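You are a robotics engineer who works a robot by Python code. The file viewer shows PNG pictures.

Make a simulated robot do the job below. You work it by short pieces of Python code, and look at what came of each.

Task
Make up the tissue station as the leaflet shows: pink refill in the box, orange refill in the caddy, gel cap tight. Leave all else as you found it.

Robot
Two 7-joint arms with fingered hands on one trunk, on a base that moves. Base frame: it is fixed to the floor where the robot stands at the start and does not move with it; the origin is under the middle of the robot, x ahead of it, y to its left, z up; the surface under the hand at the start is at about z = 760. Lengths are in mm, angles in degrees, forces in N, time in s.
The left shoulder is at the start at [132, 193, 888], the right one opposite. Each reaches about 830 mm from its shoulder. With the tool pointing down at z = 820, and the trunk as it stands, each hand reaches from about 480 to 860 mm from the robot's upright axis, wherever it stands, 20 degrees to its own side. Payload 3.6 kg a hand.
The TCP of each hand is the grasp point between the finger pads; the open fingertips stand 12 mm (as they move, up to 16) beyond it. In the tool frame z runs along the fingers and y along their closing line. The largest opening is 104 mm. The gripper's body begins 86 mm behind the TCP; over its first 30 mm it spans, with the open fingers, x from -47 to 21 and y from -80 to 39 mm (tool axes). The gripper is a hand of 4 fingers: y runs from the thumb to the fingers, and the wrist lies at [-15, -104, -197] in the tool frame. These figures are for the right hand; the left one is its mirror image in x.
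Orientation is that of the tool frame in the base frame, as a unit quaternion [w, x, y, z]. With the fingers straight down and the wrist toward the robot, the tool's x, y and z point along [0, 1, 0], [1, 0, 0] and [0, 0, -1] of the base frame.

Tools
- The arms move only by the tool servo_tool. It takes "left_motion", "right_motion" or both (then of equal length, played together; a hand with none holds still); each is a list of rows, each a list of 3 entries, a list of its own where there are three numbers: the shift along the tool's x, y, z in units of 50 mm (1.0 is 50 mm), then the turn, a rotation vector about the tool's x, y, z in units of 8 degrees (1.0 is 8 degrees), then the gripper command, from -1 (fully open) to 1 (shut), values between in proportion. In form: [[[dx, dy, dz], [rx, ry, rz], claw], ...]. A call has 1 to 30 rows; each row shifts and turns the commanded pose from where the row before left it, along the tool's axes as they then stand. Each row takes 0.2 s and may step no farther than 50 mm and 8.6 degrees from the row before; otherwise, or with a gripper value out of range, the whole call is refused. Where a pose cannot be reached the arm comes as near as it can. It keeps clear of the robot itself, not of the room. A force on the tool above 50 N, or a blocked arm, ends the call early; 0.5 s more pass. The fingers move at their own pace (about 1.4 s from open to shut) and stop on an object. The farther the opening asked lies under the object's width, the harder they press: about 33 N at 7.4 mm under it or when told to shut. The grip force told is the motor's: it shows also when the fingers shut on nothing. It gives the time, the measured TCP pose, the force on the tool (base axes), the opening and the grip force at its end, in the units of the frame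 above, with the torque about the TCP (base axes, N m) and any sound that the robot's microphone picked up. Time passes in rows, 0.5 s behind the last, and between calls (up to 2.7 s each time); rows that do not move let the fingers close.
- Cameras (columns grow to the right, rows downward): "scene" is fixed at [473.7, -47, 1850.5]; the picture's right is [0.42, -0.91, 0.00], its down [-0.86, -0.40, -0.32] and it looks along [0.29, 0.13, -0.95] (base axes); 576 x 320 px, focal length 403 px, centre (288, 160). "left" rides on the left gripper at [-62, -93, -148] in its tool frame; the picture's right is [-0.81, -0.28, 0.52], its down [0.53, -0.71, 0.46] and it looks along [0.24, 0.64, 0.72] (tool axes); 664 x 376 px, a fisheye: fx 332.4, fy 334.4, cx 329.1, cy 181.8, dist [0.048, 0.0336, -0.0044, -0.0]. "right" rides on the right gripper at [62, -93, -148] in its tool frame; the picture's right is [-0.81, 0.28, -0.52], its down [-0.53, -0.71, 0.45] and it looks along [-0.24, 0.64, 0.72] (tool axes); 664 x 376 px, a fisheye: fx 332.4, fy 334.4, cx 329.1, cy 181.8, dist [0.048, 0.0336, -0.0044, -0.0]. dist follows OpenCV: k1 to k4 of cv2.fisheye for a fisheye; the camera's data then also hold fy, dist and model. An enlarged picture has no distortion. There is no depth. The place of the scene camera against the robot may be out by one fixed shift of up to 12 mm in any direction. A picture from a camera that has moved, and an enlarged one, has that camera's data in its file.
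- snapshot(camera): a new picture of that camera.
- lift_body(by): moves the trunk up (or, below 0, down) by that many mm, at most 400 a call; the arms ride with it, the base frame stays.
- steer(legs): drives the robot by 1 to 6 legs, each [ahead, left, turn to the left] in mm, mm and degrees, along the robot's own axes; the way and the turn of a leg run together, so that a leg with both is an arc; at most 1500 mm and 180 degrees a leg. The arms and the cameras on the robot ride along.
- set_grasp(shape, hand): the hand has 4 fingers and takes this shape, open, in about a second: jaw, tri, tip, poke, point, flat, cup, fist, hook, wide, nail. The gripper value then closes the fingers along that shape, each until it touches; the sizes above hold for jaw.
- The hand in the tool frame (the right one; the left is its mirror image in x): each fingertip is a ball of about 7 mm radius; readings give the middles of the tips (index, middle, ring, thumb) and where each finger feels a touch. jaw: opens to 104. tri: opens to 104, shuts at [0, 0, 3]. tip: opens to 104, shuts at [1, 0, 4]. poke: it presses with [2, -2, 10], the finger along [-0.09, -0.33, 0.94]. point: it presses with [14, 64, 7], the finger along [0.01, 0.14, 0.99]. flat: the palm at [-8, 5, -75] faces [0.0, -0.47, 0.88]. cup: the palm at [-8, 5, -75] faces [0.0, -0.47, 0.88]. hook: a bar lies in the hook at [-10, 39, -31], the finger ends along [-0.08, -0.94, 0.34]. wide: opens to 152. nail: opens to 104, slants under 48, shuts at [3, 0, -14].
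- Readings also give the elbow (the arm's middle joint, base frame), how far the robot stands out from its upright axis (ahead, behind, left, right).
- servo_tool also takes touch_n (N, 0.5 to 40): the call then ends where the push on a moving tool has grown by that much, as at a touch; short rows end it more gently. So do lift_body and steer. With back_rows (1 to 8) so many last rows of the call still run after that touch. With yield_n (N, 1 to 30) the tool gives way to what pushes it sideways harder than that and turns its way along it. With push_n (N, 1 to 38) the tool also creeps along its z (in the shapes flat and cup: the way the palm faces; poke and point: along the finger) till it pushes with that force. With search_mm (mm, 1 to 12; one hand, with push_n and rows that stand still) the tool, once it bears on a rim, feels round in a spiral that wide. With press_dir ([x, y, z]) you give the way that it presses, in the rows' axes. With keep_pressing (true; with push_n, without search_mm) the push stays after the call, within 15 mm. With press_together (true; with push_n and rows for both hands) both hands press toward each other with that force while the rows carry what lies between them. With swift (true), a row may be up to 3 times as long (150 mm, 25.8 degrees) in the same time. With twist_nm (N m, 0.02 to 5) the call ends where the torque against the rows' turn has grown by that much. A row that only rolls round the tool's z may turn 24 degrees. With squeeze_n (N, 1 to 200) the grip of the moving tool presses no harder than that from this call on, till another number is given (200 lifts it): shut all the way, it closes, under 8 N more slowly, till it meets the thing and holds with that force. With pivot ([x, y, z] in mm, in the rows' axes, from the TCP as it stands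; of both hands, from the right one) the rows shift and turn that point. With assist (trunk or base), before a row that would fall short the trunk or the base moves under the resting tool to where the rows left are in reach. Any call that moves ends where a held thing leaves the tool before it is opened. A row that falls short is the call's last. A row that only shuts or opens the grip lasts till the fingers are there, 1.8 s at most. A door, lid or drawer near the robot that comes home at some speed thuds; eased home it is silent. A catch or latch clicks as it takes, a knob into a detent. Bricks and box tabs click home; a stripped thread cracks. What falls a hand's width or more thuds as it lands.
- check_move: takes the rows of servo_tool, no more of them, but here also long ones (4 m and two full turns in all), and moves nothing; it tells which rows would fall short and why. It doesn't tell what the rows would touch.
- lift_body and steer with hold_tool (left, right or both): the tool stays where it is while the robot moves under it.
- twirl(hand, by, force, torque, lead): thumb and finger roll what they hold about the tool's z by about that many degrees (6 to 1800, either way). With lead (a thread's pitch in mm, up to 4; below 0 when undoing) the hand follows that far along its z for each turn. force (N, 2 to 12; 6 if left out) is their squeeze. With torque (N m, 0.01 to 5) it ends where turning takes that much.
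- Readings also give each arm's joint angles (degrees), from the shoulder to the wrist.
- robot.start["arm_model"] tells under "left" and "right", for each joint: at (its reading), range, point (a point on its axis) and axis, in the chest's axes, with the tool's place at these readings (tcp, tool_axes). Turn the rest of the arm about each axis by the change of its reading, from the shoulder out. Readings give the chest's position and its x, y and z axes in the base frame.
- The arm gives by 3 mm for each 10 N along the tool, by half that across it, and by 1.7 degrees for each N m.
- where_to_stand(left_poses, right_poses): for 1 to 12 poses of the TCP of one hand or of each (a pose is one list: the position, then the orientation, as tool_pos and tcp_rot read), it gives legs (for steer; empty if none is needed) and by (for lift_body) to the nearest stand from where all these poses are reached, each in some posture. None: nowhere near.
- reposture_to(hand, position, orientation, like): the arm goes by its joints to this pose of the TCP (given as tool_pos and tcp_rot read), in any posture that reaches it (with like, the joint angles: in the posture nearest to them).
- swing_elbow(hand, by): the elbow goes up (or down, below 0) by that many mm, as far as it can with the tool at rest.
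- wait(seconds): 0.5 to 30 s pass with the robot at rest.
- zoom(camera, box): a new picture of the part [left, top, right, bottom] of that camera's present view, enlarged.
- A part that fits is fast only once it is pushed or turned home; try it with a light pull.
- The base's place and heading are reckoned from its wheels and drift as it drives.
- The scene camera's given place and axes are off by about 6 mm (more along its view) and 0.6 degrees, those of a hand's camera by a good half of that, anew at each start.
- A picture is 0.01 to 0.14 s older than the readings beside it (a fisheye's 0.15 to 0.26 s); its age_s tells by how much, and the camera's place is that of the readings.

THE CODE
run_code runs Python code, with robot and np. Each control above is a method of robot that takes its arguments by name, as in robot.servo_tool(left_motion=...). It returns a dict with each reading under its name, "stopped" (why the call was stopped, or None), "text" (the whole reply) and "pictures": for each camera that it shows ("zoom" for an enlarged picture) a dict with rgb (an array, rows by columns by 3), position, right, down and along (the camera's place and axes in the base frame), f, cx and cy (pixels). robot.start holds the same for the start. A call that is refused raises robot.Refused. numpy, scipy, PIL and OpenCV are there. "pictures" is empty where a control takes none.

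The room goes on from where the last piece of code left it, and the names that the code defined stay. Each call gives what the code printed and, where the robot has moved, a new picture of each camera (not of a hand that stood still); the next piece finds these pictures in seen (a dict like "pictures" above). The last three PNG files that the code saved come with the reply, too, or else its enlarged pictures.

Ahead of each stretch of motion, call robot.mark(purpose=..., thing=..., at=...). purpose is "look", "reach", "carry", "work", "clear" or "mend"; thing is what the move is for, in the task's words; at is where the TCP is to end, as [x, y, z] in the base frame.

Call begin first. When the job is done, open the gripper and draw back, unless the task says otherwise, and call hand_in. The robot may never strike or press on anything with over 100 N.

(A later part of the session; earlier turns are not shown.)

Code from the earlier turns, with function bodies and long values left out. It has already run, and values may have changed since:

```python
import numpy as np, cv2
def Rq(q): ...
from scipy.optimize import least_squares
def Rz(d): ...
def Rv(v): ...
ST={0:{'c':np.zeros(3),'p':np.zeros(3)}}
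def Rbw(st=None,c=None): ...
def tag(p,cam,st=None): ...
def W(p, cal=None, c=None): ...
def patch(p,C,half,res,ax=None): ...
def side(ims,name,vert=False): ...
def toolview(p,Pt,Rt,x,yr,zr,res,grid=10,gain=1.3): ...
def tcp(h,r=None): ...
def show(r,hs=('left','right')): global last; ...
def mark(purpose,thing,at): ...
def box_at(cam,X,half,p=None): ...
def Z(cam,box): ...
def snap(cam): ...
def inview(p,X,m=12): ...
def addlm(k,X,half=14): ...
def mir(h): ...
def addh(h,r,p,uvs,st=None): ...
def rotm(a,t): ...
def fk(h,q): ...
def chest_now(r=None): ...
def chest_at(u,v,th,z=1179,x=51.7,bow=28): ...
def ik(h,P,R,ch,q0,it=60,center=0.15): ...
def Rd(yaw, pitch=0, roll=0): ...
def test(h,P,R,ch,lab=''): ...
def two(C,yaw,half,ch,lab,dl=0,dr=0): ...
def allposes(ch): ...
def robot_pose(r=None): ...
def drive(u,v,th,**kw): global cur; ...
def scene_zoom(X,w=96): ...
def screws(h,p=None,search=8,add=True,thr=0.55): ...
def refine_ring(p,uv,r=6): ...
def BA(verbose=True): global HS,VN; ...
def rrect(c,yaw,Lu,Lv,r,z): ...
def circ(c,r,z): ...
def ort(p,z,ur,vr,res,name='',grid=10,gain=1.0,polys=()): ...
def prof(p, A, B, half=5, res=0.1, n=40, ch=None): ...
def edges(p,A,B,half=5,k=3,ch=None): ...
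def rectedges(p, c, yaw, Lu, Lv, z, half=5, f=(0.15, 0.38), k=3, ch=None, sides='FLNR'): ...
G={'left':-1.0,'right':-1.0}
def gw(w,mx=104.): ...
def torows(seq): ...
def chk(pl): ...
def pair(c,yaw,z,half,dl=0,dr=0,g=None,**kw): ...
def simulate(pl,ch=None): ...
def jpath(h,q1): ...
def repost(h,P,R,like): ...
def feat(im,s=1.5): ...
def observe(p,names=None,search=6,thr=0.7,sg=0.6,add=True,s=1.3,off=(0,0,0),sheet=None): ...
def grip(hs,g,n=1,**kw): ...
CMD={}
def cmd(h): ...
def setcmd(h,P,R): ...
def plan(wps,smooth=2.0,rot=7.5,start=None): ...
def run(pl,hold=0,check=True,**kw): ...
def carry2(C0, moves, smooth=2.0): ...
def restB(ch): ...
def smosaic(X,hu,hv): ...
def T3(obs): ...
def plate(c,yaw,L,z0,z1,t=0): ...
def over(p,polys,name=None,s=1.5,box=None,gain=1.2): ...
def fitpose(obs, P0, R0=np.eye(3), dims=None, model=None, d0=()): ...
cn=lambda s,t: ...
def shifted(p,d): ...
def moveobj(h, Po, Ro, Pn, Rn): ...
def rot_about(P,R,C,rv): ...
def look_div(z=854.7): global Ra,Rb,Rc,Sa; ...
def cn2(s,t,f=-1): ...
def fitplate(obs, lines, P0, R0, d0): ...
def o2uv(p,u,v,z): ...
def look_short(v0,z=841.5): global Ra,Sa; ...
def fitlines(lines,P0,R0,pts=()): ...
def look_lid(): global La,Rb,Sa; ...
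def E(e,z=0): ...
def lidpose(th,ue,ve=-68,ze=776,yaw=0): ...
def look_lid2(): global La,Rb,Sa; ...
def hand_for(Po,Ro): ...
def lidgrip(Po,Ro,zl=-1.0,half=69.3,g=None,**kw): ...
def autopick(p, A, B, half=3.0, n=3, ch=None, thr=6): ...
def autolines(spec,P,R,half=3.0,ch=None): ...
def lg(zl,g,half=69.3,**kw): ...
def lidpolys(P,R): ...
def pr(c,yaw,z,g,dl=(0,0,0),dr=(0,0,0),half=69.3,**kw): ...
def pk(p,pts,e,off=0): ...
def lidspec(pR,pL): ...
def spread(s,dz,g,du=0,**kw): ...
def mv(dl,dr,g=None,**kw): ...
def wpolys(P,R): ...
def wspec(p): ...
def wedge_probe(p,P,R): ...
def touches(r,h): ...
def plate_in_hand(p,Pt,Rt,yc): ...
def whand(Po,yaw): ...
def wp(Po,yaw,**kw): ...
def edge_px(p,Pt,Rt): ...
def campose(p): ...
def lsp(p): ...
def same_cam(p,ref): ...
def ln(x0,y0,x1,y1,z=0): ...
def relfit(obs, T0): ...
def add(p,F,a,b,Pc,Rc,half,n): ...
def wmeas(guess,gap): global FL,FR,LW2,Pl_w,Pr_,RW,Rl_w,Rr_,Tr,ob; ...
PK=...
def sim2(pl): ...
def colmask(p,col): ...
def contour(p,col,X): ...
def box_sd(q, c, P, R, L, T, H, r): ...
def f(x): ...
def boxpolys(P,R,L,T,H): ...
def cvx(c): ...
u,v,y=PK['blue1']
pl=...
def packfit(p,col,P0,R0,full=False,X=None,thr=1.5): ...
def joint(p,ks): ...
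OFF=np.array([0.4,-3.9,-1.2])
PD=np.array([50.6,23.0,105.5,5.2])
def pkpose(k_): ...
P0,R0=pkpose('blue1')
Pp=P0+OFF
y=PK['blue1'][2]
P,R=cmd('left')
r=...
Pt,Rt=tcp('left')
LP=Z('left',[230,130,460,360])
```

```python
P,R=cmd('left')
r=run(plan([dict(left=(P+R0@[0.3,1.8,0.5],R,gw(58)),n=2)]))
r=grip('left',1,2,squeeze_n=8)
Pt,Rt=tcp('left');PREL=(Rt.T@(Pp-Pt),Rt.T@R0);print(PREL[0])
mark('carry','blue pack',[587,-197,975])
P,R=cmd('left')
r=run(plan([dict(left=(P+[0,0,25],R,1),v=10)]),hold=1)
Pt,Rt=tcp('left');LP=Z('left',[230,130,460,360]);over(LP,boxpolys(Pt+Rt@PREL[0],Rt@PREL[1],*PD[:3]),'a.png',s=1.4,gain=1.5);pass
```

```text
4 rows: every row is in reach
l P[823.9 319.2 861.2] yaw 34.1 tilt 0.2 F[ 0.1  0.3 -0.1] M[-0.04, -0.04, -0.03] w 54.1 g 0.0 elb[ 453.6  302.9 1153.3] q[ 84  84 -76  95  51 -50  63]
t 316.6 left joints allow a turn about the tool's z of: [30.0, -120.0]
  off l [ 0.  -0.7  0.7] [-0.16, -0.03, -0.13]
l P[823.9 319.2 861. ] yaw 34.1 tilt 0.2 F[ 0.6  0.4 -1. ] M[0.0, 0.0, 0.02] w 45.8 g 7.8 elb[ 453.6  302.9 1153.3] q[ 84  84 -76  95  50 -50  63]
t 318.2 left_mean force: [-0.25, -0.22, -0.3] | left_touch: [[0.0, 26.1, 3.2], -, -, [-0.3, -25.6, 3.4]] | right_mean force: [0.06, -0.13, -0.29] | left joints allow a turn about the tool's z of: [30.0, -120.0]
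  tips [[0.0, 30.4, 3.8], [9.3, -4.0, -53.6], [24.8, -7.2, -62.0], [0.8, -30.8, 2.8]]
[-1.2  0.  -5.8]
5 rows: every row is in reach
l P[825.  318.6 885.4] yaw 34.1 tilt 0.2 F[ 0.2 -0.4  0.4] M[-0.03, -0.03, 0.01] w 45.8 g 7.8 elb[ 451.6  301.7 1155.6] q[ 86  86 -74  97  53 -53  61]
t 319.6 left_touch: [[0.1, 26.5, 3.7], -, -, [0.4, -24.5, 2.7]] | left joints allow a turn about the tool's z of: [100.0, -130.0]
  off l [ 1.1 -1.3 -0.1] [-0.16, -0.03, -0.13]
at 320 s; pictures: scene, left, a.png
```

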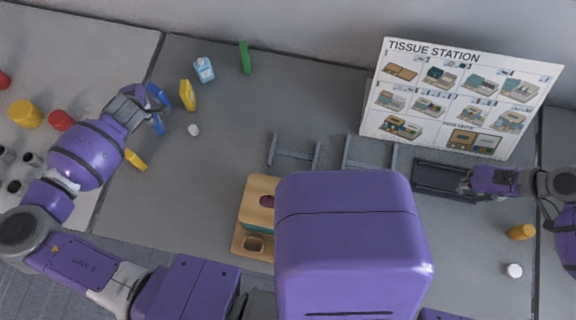

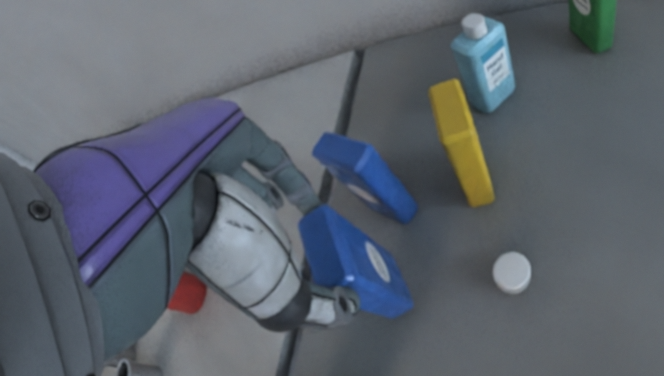

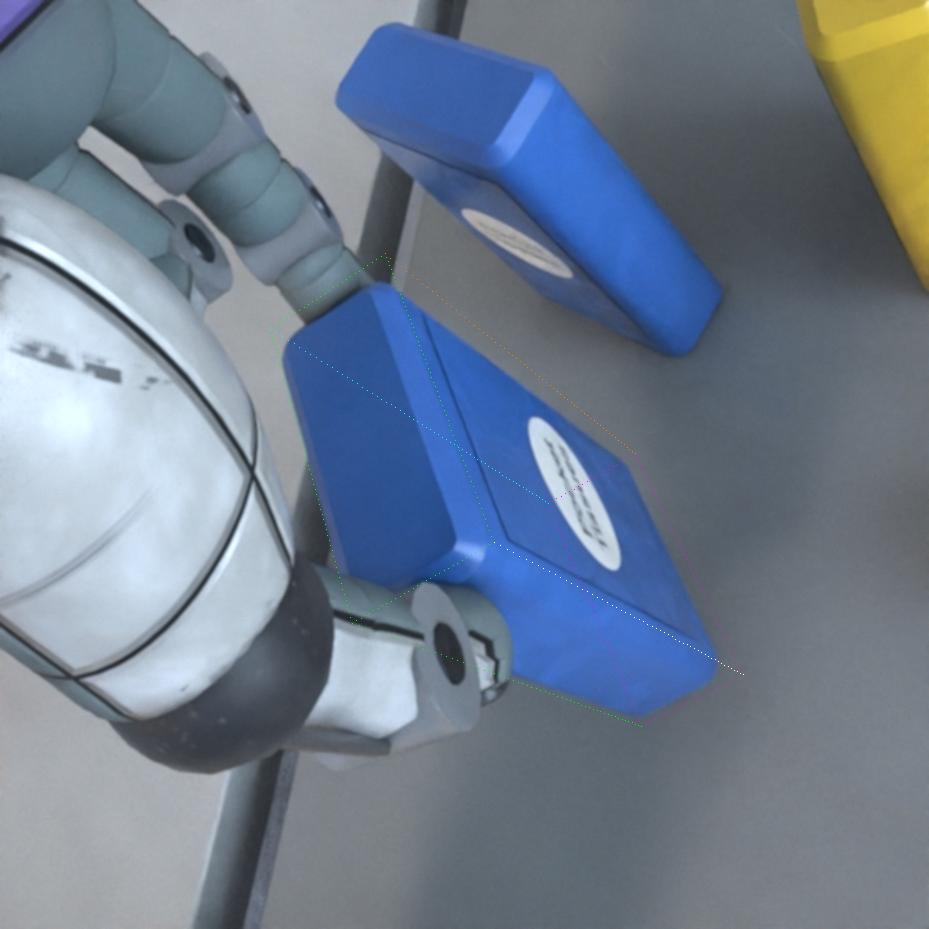

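```python
WIN=np.array([587.0,-269.15]);WYAW=0.77
def slot(dv,z): return np.array([WIN[0],WIN[1],z])+Rz(WYAW)@[0,dv,0]
def packhand(Ptop,yaw): R=Rz(yaw)@PREL[1].T;return np.asarray(Ptop,float)-R@PREL[0],R
P,R=cmd('left');Ph,Rh=packhand(slot(69,859.7+12+105.5),WYAW-180)
mark('carry','blue pack',Ph)
pl=plan([dict(left=([P[0]-12,P[1]-14,978],Rd(28),1),v=30,rot=5),dict(left=([780,70,990],Rd(-75),1),v=40,rot=8.5),dict(left=(Ph+[6,8,12],Rd(-172),1),v=40,rot=8.5),dict(left=(Ph,Rh,1),v=8,rot=5)])
r=run(pl,hold=2)
```

```text
31 rows: every row is in reach
l P[ 587.  -201.   972.9] yaw -179.3 tilt 0.3 F[-0.4 -0.2 -0.6] M[-0.01, -0.01, 0.0] w 45.9 g 8.3 elb[ 697.4   63.  1100.7] q[102  19 -76 119 118 -97 -74]
t 327.0 left_mean force: [0.23, -0.36, -0.3] | left_touch: [[0.0, 26.3, 3.6], -, -, [-0.7, -25.2, 3.4]] | right_mean force: [-0.18, 0.54, -0.21] | left joints allow a turn about the tool's z of: [130.0, -70.0]
  off l [0.8 0.4 1.5] [0.08, -0.04, 0.06]
at 327 s; pictures: scene, left
```

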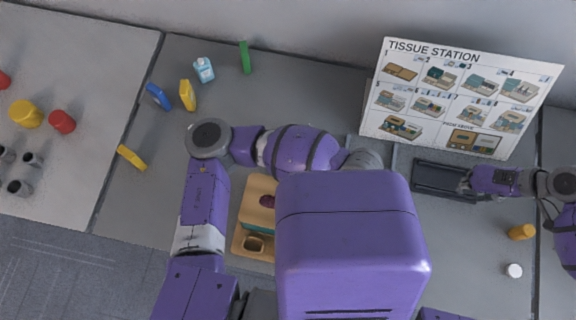

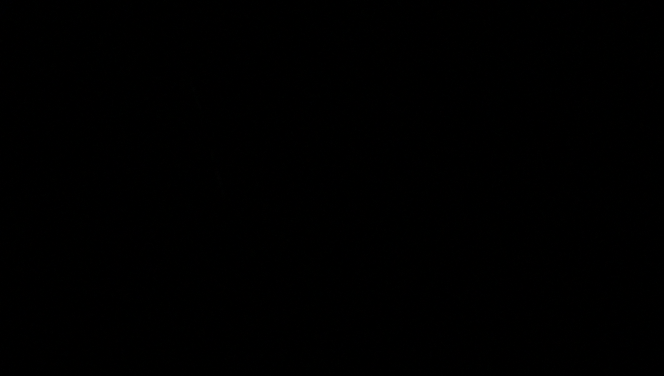

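```python
def divpolys():
    o=[]
    for dv in (29.2,-29.2):
        o.append(np.array([slot(dv+s,845)+Rz(WYAW)@[x,0,0] for x,s in ((-31,1.4),(31,1.4),(31,-1.4),(-31,-1.4),(-31,1.4))]))
    return o
WL=(np.array([643.7,-268.4,859.7]),Rz(180.77))
Pt,Rt=tcp('left');Pp,Rp=Pt+Rt@PREL[0],Rt@PREL[1]
LP=Z('left',[260,140,500,376]);RP=Z('right',[90,0,250,130])
over(LP,boxpolys(Pp,Rp,*PD[:3])[:2]+wpolys(*WL)[2:]+divpolys(),'a.png',s=1.6,gain=1.6);over(RP,boxpolys(Pp,Rp,*PD[:3])[:2]+wpolys(*WL)[2:]+divpolys(),'b.png',s=1.6,gain=1.2);pass
```

```text
at 327 s; pictures: a.png, b.png
```

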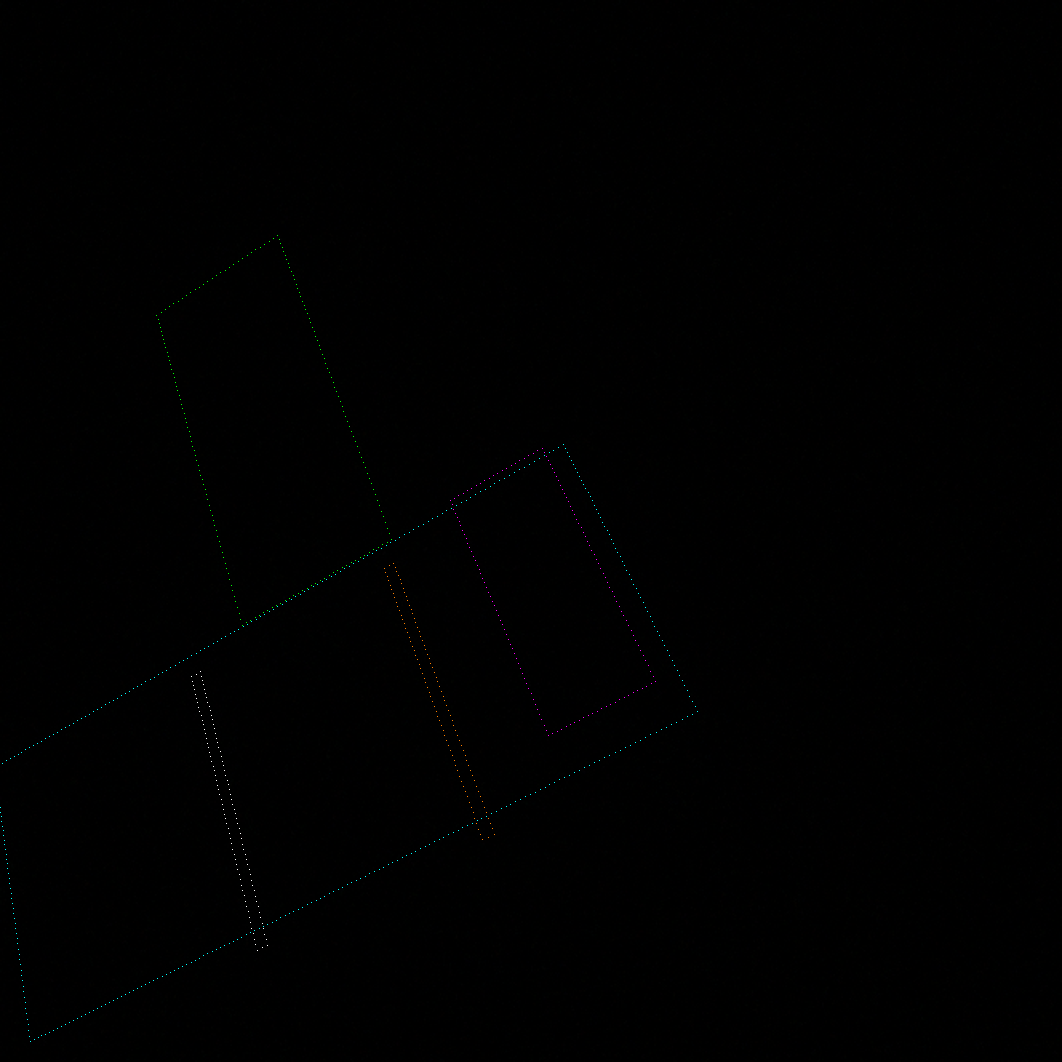

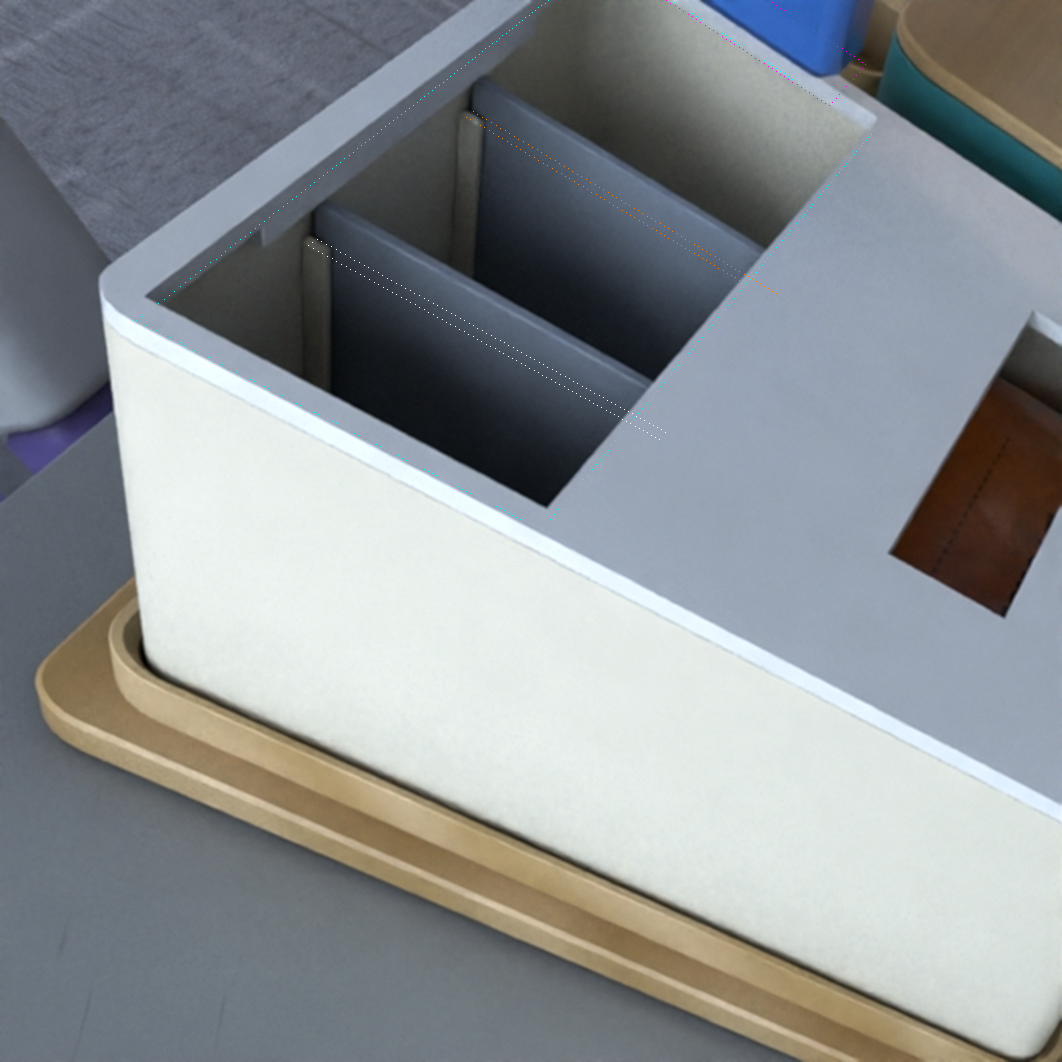

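```python
Pe,Re=packhand(slot(70.5,774+105.5-2.5),WYAW-180);Pm,_=packhand(slot(67,859.7+105.5-2),WYAW-180);Pm2,_=packhand(slot(68,925),WYAW-180)
mark('carry','blue pack',Pe)
r=run(plan([dict(left=(Pm,Re,1),v=5),dict(left=(Pm2,Re,1),v=5),dict(left=(Pe,Re,1),v=5)],smooth=1),touch_n=3.5)
Pt,Rt=tcp('left');Pp,Rp=Pt+Rt@PREL[0],Rt@PREL[1]
LP=Z('left',[250,120,490,360]);RP=Z('right',[90,0,250,130])
over(LP,boxpolys(Pp,Rp,*PD[:3])[:1]+wpolys(*WL)[2:]+divpolys(),'a.png',s=1.6,gain=1.6);over(RP,[],'b.png',s=1.4,gain=1.2);pass
```

```text
22 rows: every row is in reach
STOPPED stopped in row 22 (left hand): the force on the tool changed by as much as was asked; the commanded pose now lies on the row's line, as far along as the tool got
l P[ 586.3 -202.3  874.7] yaw -179.1 tilt 0.2 F[-0.8 -0.3  1. ] M[0.04, -0.02, 0.02] w 45.8 g 8.5 elb[ 679.5   72.2 1049.9] q[ 93  20 -84 116 105 -93 -82]
t 332.2 left_touch: [[-0.2, 26.2, 3.4], -, -, [-1.0, -24.9, 3.4]] | left joints allow a turn about the tool's z of: [140.0, -80.0] | stopped in row 22 (left hand): the force on the tool changed by as much as was asked; the commanded pose now lies on the row's line, as far along as the tool got
  off l [ 0.2 -2.4  3.5] [-0.0, -0.12, 0.22]
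at 332 s; pictures: scene, left, a.png, b.png
```

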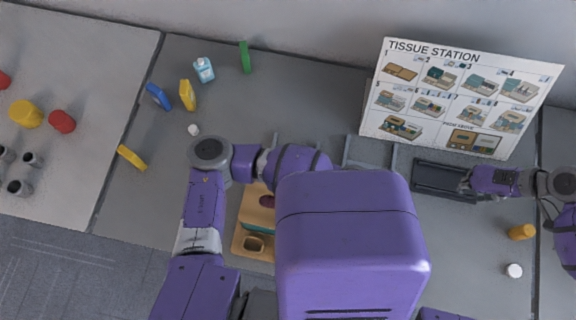

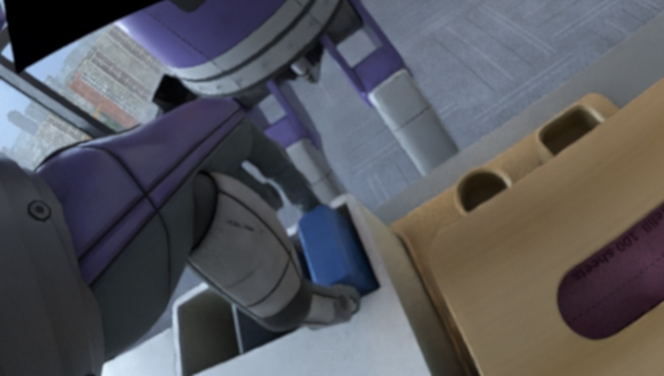

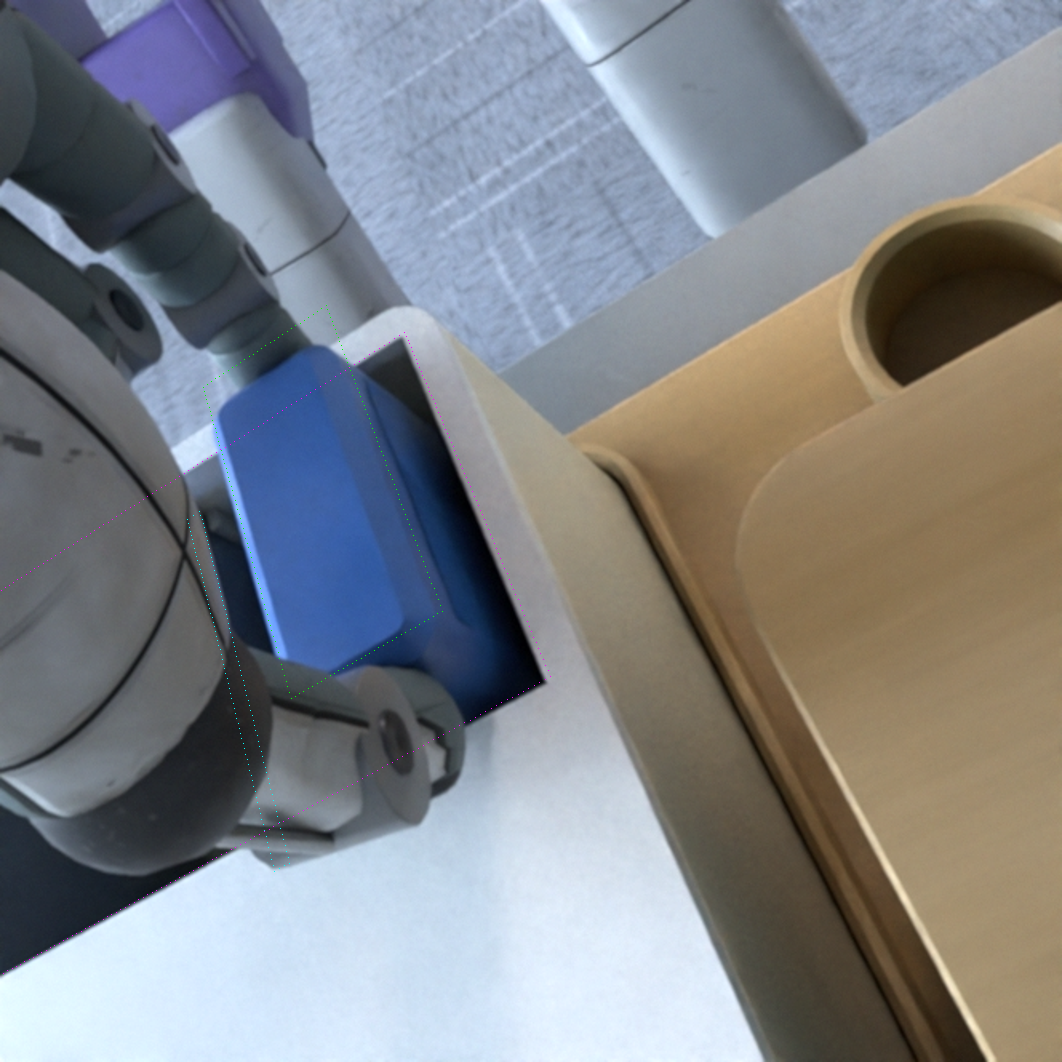

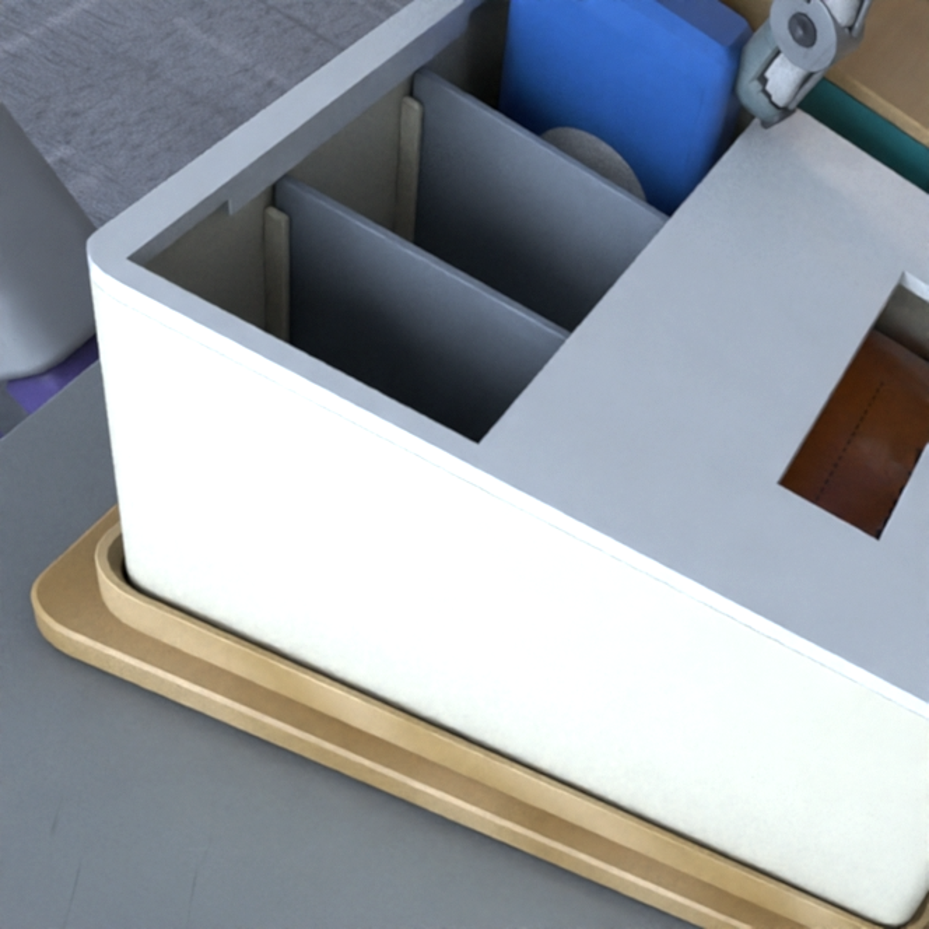

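```python
CMD.pop('left',None);P,R=cmd('left')
r=run(plan([dict(left=(P+[0,2,2.5],R,1),n=1),dict(left=(P+[0,4.2,2],R,1),n=1),dict(left=(P+[0,4.2,-0.5],R,1),n=1),dict(left=(P+[0,4.2,-0.5],R,gw(68)),n=3)],smooth=0),hold=1)
LP=Z('left',[250,120,490,360]);over(LP,wpolys(*WL)[2:]+divpolys(),'a.png',s=1.4,gain=1.6);print(r['left_fingertips'])
```

```text
6 rows: every row is in reach
l P[ 586.1 -197.5  874.6] yaw -179.1 tilt 0.3 F[ 0.4 -0.3 -0.1] M[-0.01, -0.03, -0.01] w 69.5 g 0.0 elb[ 680.7   76.7 1047.5] q[ 93  21 -84 116 105 -93 -83]
t 334.5 left_mean force: [-0.09, 0.19, 0.2] | right_mean force: [-0.21, 0.15, -0.28] | left joints allow a turn about the tool's z of: [140.0, -80.0]
  off l [-0.2  0.5  0.4] [0.09, 0.07, 0.0]
[[0.0, 40.8, 3.9], [9.1, -4.1, -48.0], [25.4, -6.5, -55.3], [0.6, -41.1, 2.8]]
at 335 s; pictures: scene, left, a.png
```

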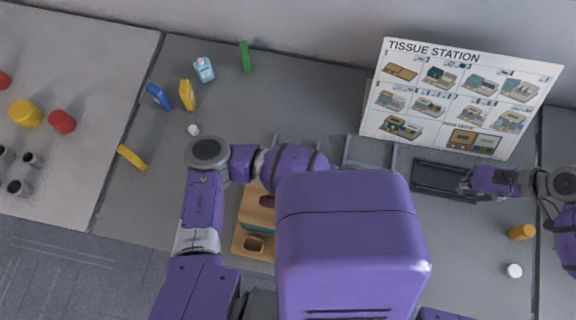

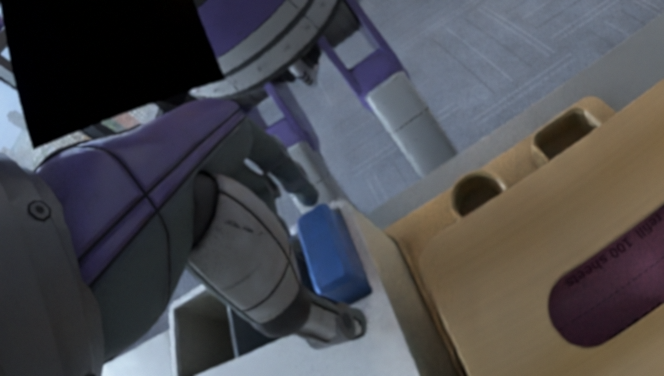

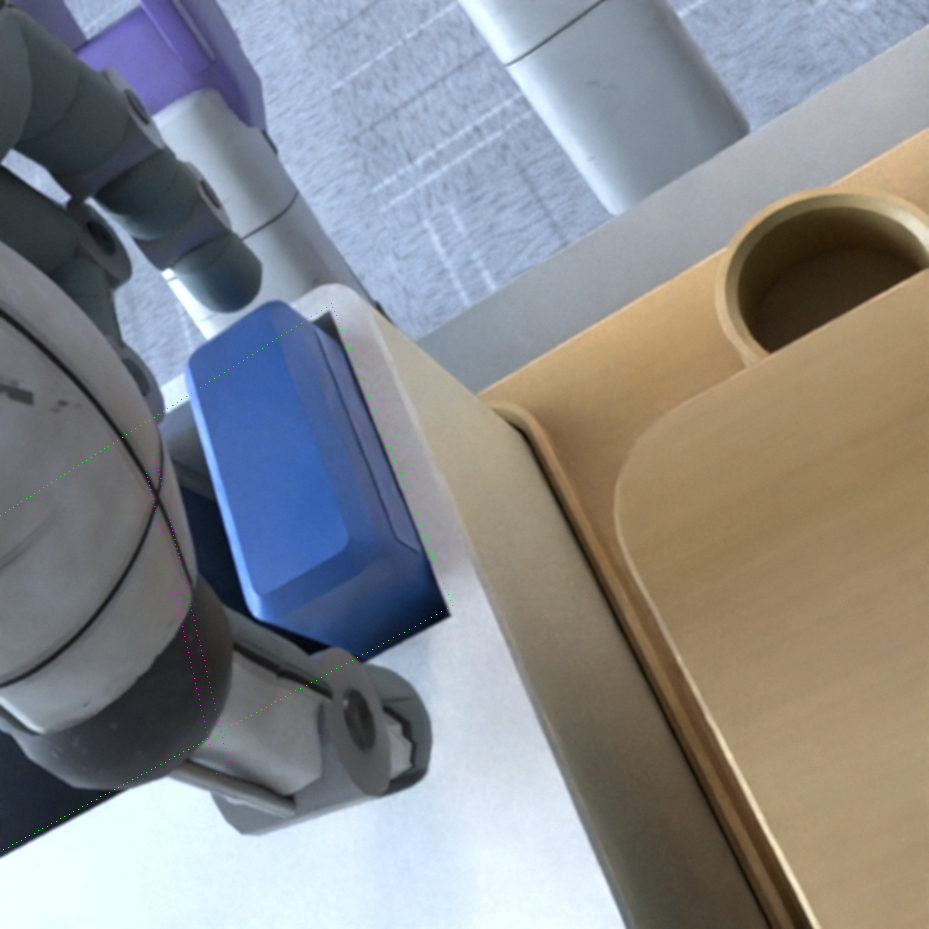

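```python
def go_over(k_,mid=(760,-20),off=None):
    global Pp,R0,LP
    P,R=cmd('left');P0,R0=pkpose(k_);Pp=P0+(OFF if off is None else off);y=PK[k_][2]
    mark('reach',k_[:-1]+' pack',[Pp[0],Pp[1],893])
    y1=-179+(y+179)*0.42;y2=y-22
    pl=plan([dict(left=(P+[2,2,30],R,gw(70)),v=16),dict(left=([mid[0],mid[1],945],Rd(y1),gw(70)),v=42,rot=8.5),dict(left=([Pp[0]-18,Pp[1]-45,922],Rd(y2),gw(70)),v=42,rot=8.5),dict(left=([Pp[0],Pp[1],893],Rd(y),gw(70)),v=20,rot=8)])
    r=run(pl,hold=3)
    if r is None or r['stopped']: return
    LP=Z('left',[260,140,480,360]);Pp,R0=packfit(LP,k_[:-1],Pp,R0,X=Pp+[0,0,-6])
    over(LP,boxpolys(Pp,R0,*PD[:3]),'a.png',s=1.3,gain=1.5)
go_over('blue2')
```

```text
34 rows: every row is in reach
l P[903.  337.4 891.5] yaw 66.7 tilt 0.3 F[ 1.1 -0.   0.4] M[0.0, 0.02, -0.02] w 71.0 g 0.1 elb[ 561.7  255.1 1111.4] q[ 93  63 -67  72  43 -78  79]
t 342.5 left_mean force: [0.12, 0.01, -0.05] | right_mean force: [-0.06, 0.05, -0.35] | left joints allow a turn about the tool's z of: [100.0, -50.0]
  off l [ 0.9 -0.7 -1.5] [-0.04, 0.25, -0.27]
pack shift [0.6, -0.4, -0.4] n 312 inl 1.0
at 343 s; pictures: scene, left, a.png
```

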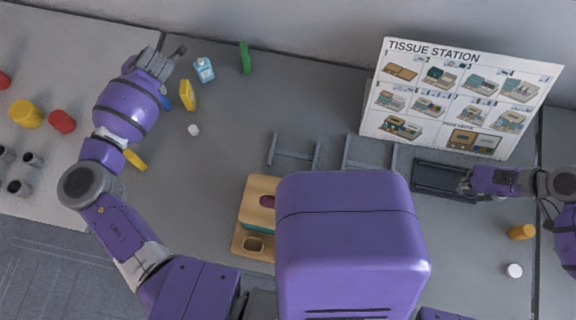

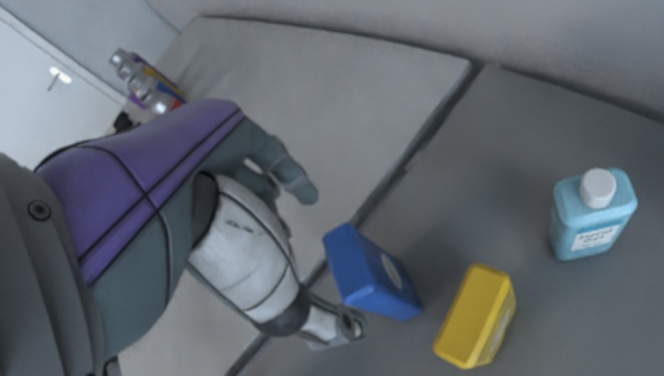

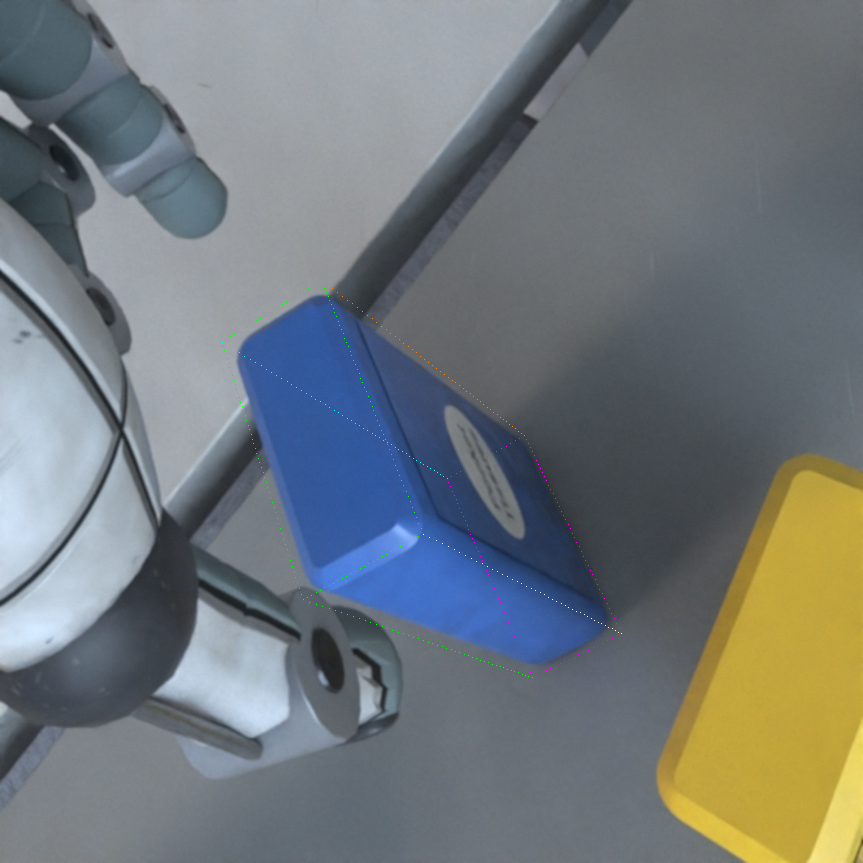

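```python
LG1=Z('left',[535,155,655,275])
def pinch(k_,z=860.5):
    global PREL,LP
    y=np.degrees(np.arctan2(R0[1,0],R0[0,0]));Pt,Rt=tcp('left');Pc,Rc=cmd('left');e=(Pt-Pc)*[0.5,0.5,0]
    mark('reach',k_[:-1]+' pack',[Pp[0],Pp[1],z])
    r=run(plan([dict(left=(np.array([Pp[0],Pp[1],z])-e,Rd(y),gw(66)),v=9)]),hold=1)
    Pt,Rt=tcp('left');d=(Pt-Pp)@R0;print('tcp in pack frame',d)
    if abs(d[1])>3.5 or abs(d[0])>6: print('NOT CLOSED');return False
    r=grip('left',1,1,squeeze_n=8)
    Pt,Rt=tcp('left');PREL=(Rt.T@(Pp-Pt),Rt.T@R0);PREL[0][1]=0.3
    return True
def lift_carry(k_,dv,zfoot,mid=(780,70)):
    global PREL,LP
    P,R=cmd('left');y=PK[k_][2];Ph,Rh=packhand(slot(dv,zfoot+105.5),WYAW-180)
    mark('carry',k_[:-1]+' pack',Ph)
    r=run(plan([dict(left=(P+[0,0,30],R,1),v=12)]),hold=2)
    t=touches(r,'left')
    if r['stopped'] or not t or not t[0] or not t[3]: print('NO HOLD');return False
    Pt,Rt=tcp('left');LP=Z('left',[260,140,480,360]);Pq,Rq_=packfit(LP,k_[:-1],Pt+Rt@PREL[0],Rt@PREL[1],full=True,X=Pt+Rt@(PREL[0]+[0,0,6]))
    over(LP,boxpolys(Pq,Rq_,*PD[:3]),'a.png',s=1.3,gain=1.5)
    print('foot in hand: assumed',PREL[0]+PREL[1]@[0,0,-105.5],'seen',Rt.T@(Pq+Rq_@[0,0,-105.5]-Pt),'top seen',Rt.T@(Pq-Pt))
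    return True
if pinch('blue2'): lift_carry('blue2',43.7,890)
```

```text
6 rows: every row is in reach
l P[905.1 338.3 858.9] yaw 66.4 tilt 0.2 F[ 0.7 -0.   0.6] M[-0.01, 0.0, -0.02] w 67.0 g 0.0 elb[ 564.5  252.  1099.1] q[ 91  62 -70  70  43 -74  81]
t 344.2 left joints allow a turn about the tool's z of: [90.0, -50.0]
  off l [ 2.9  0.3 -1.6] [-0.14, -0.07, -0.11]
tcp in pack frame [ 1.6 -2.  -7.9]
l P[905.2 338.3 858.9] yaw 66.4 tilt 0.2 F[-0.1  0.4  0.3] M[-0.04, -0.0, 0.01] w 45.3 g 8.0 elb[ 564.5  252.  1099.1] q[ 91  61 -70  70  43 -74  81]
t 345.9 left_mean force: [-0.01, 0.05, 0.19] | left_touch: [[-0.1, 24.2, 3.3], -, -, [-0.1, -27.2, 3.1]] | right_mean force: [0.08, 0.07, -0.03] | left joints allow a turn about the tool's z of: [90.0, -50.0]
  tips [[0.7, 28.9, 3.5], [9.1, -3.5, -51.7], [25.0, -7.0, -59.6], [0.7, -32.4, 2.5]]
5 rows: every row is in reach
l P[904.7 337.3 888. ] yaw 66.4 tilt 0.2 F[-0.3 -0.4  0.5] M[-0.0, -0.01, 0.01] w 44.9 g 7.8 elb[ 559.7  258.1 1108.5] q[ 93  63 -68  72  43 -77  79]
t 347.5 left_mean force: [-0.07, 0.22, 0.05] | left_touch: [[0.2, 24.5, 4.1], -, -, [0.0, -26.8, 2.9]] | right_mean force: [0.31, 0.12, 0.35] | left joints allow a turn about the tool's z of: [100.0, -50.0]
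  off l [ 2.5 -0.7 -2.5] [-0.14, -0.07, -0.11]
pack shift [-1.7, -1.5, -0.7, -0.0, 0.0, 0.5] n 265 inl 0.99
foot in hand: assumed [ 2.3  0.5 97.6] seen [ 3.3 -1.7 98.3] top seen [ 3.  -1.7 -7.2]
at 348 s; pictures: scene, left, a.png
```

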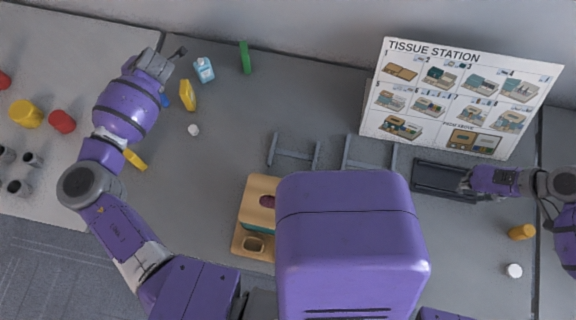

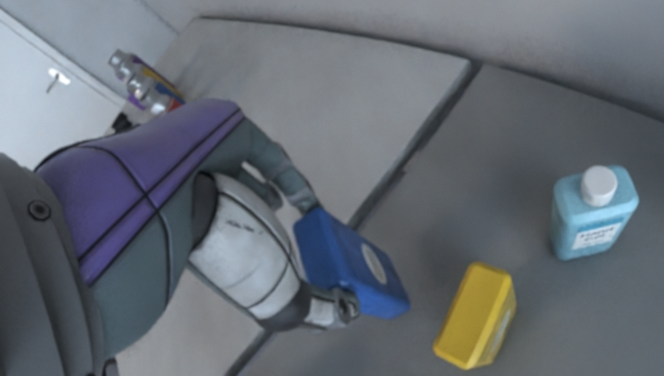

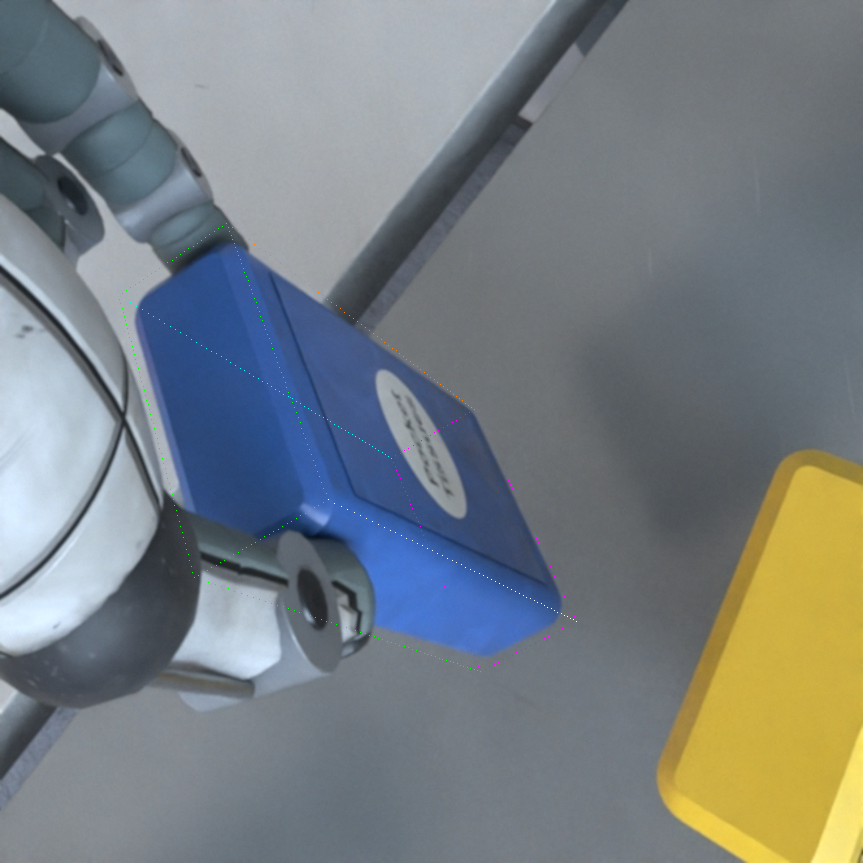

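```python
def carry_to(k_,dv,zfoot,mid=(780,70),rel=None):
    global PREL,RP
    if rel is not None: PREL=(np.array(rel,float),Rd(0).T)
    P,R=cmd('left');y=PK[k_][2];Ph,Rh=packhand(slot(dv,zfoot+105.5),WYAW-180)
    mark('carry',k_[:-1]+' pack',Ph);zt=max(Ph[2]+10,998)
    pl=plan([dict(left=([P[0]-14,P[1]-16,984],Rd(y-14),1),v=32,rot=6),dict(left=([mid[0],mid[1],zt],Rd(-179+(y+179)*0.48),1),v=42,rot=8.5),dict(left=([Ph[0]+6,Ph[1]+8,zt],Rd(-172),1),v=42,rot=8.5),dict(left=(Ph,Rh,1),v=8,rot=5)])
    r=run(pl,hold=3)
    Pt,Rt=tcp('left');Pq,Rq_=Pt+Rt@PREL[0],Rt@PREL[1];print('foot vs slot',(Pq+Rq_@[0,0,-105.5]-slot(dv,0)))
    RP=Z('right',[100,0,240,110]);sh=np.array([-1.3,3.0,1.3])
    over(RP,[x+sh for x in boxpolys(Pq,Rq_,*PD[:3])[1:2]+wpolys(*WL)[2:]+divpolys()],'b.png',s=1.5,gain=1.2)
    return r
r=carry_to('blue2',45,890,rel=[3,-1.7,-7.3])
```

```text
34 rows: every row is in reach
l P[ 582.7 -220.3  986.2] yaw -179.3 tilt 0.3 F[ 0.4 -0.8 -0.7] M[0.0, 0.0, 0.03] w 45.7 g 8.1 elb[ 701.2   41.2 1099.3] q[ 100   14  -72  117  118 -100  -71]
t 355.4 left_mean force: [-0.31, 0.35, 0.02] | left_touch: [[-0.2, 23.3, 3.9], -, -, [-0.4, -27.2, 3.8]] | right_mean force: [0.33, 0.14, -0.18] | left joints allow a turn about the tool's z of: [130.0, -80.0]
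  off l [-2.   0.9 -2. ] [-0.1, -0.23, -0.07]
foot vs slot [ -1.6   0.7 888. ]
at 355 s; pictures: scene, left, b.png
```

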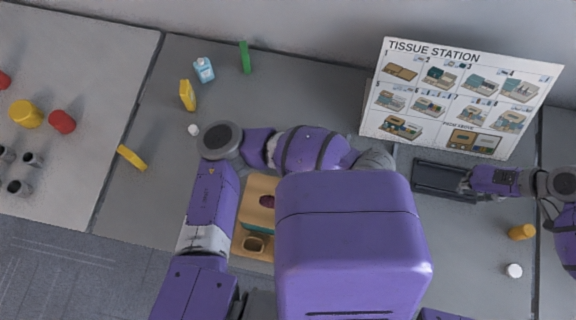

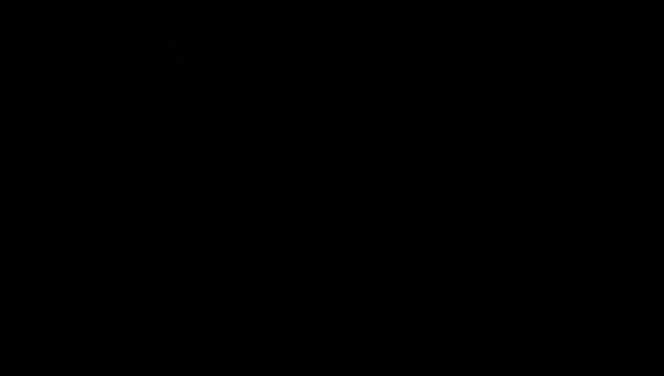

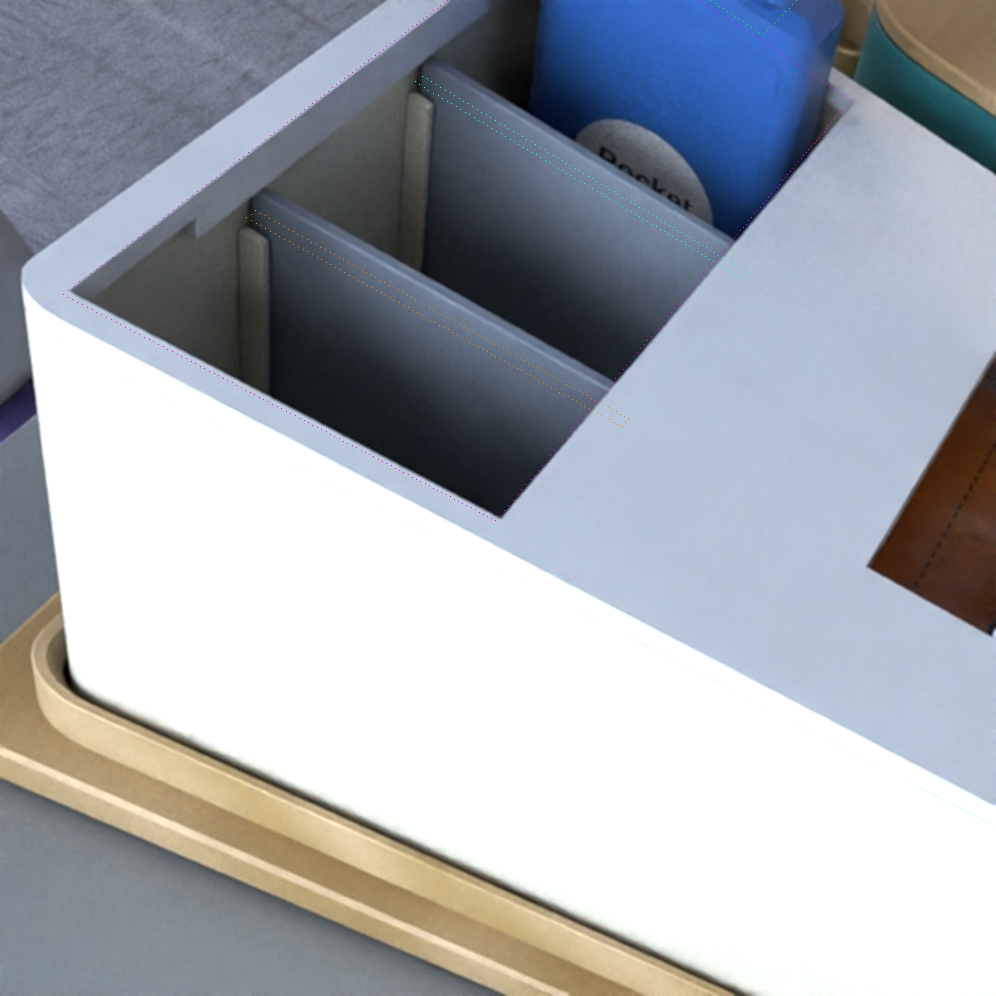

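```python
def insert(k_,dv0,dv1,du=1.0,view=True):
    global LP,RP
    Pe,Re=packhand(slot(dv1,880.5-3)+[du,0,0],WYAW-180);Pm,_=packhand(slot(dv0,975)+[du,0,0],WYAW-180);Pm2,_=packhand(slot(dv0,935)+[du,0,0],WYAW-180);Pm3,_=packhand(slot(dv1,895)+[du,0,0],WYAW-180)
    mark('carry',k_[:-1]+' pack',Pe)
    w=[dict(left=(x,Re,1),v=5) for x in (Pm,Pm2,Pm3,Pe) if x[2]<cmd('left')[0][2]-3]
    r=run(plan(w,smooth=1),touch_n=3.5)
    Pt,Rt=tcp('left');Pq,Rq_=Pt+Rt@PREL[0],Rt@PREL[1];print('top vs slot',Pq-slot(dv1,0))
    LP=Z('left',[250,120,490,360]);RP=Z('right',[100,0,240,110])
    side([over(LP,boxpolys(Pq,Rq_,*PD[:3])[:1]+wpolys(*WL)[2:],s=1.3,gain=1.6),over(RP,[],s=1.3,gain=1.1)],'a.png');return r
r=insert('blue2',45,45)
```

```text
25 rows: every row is in reach
STOPPED stopped in row 25 (left hand): the force on the tool changed by as much as was asked; the commanded pose now lies on the row's line, as far along as the tool got
l P[ 584.2 -220.3  870.4] yaw -179.3 tilt 0.3 F[-0.3 -0.3  1.2] M[0.02, 0.02, -0.02] w 45.9 g 7.6 elb[ 674.5   48.2 1034.8] q[ 90  17 -83 113 102 -95 -82]
t 361.2 left_touch: [[-0.4, 24.0, 4.6], -, -, [-0.4, -27.1, 1.7]] | left joints allow a turn about the tool's z of: [140.0, -90.0] | stopped in row 25 (left hand): the force on the tool changed by as much as was asked; the commanded pose now lies on the row's line, as far along as the tool got
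  off l [-1.4  0.9  0.2] [-0.1, -0.23, -0.07]
top vs slot [ -0.5   0.9 877.7]
at 361 s; pictures: scene, left, a.png
```

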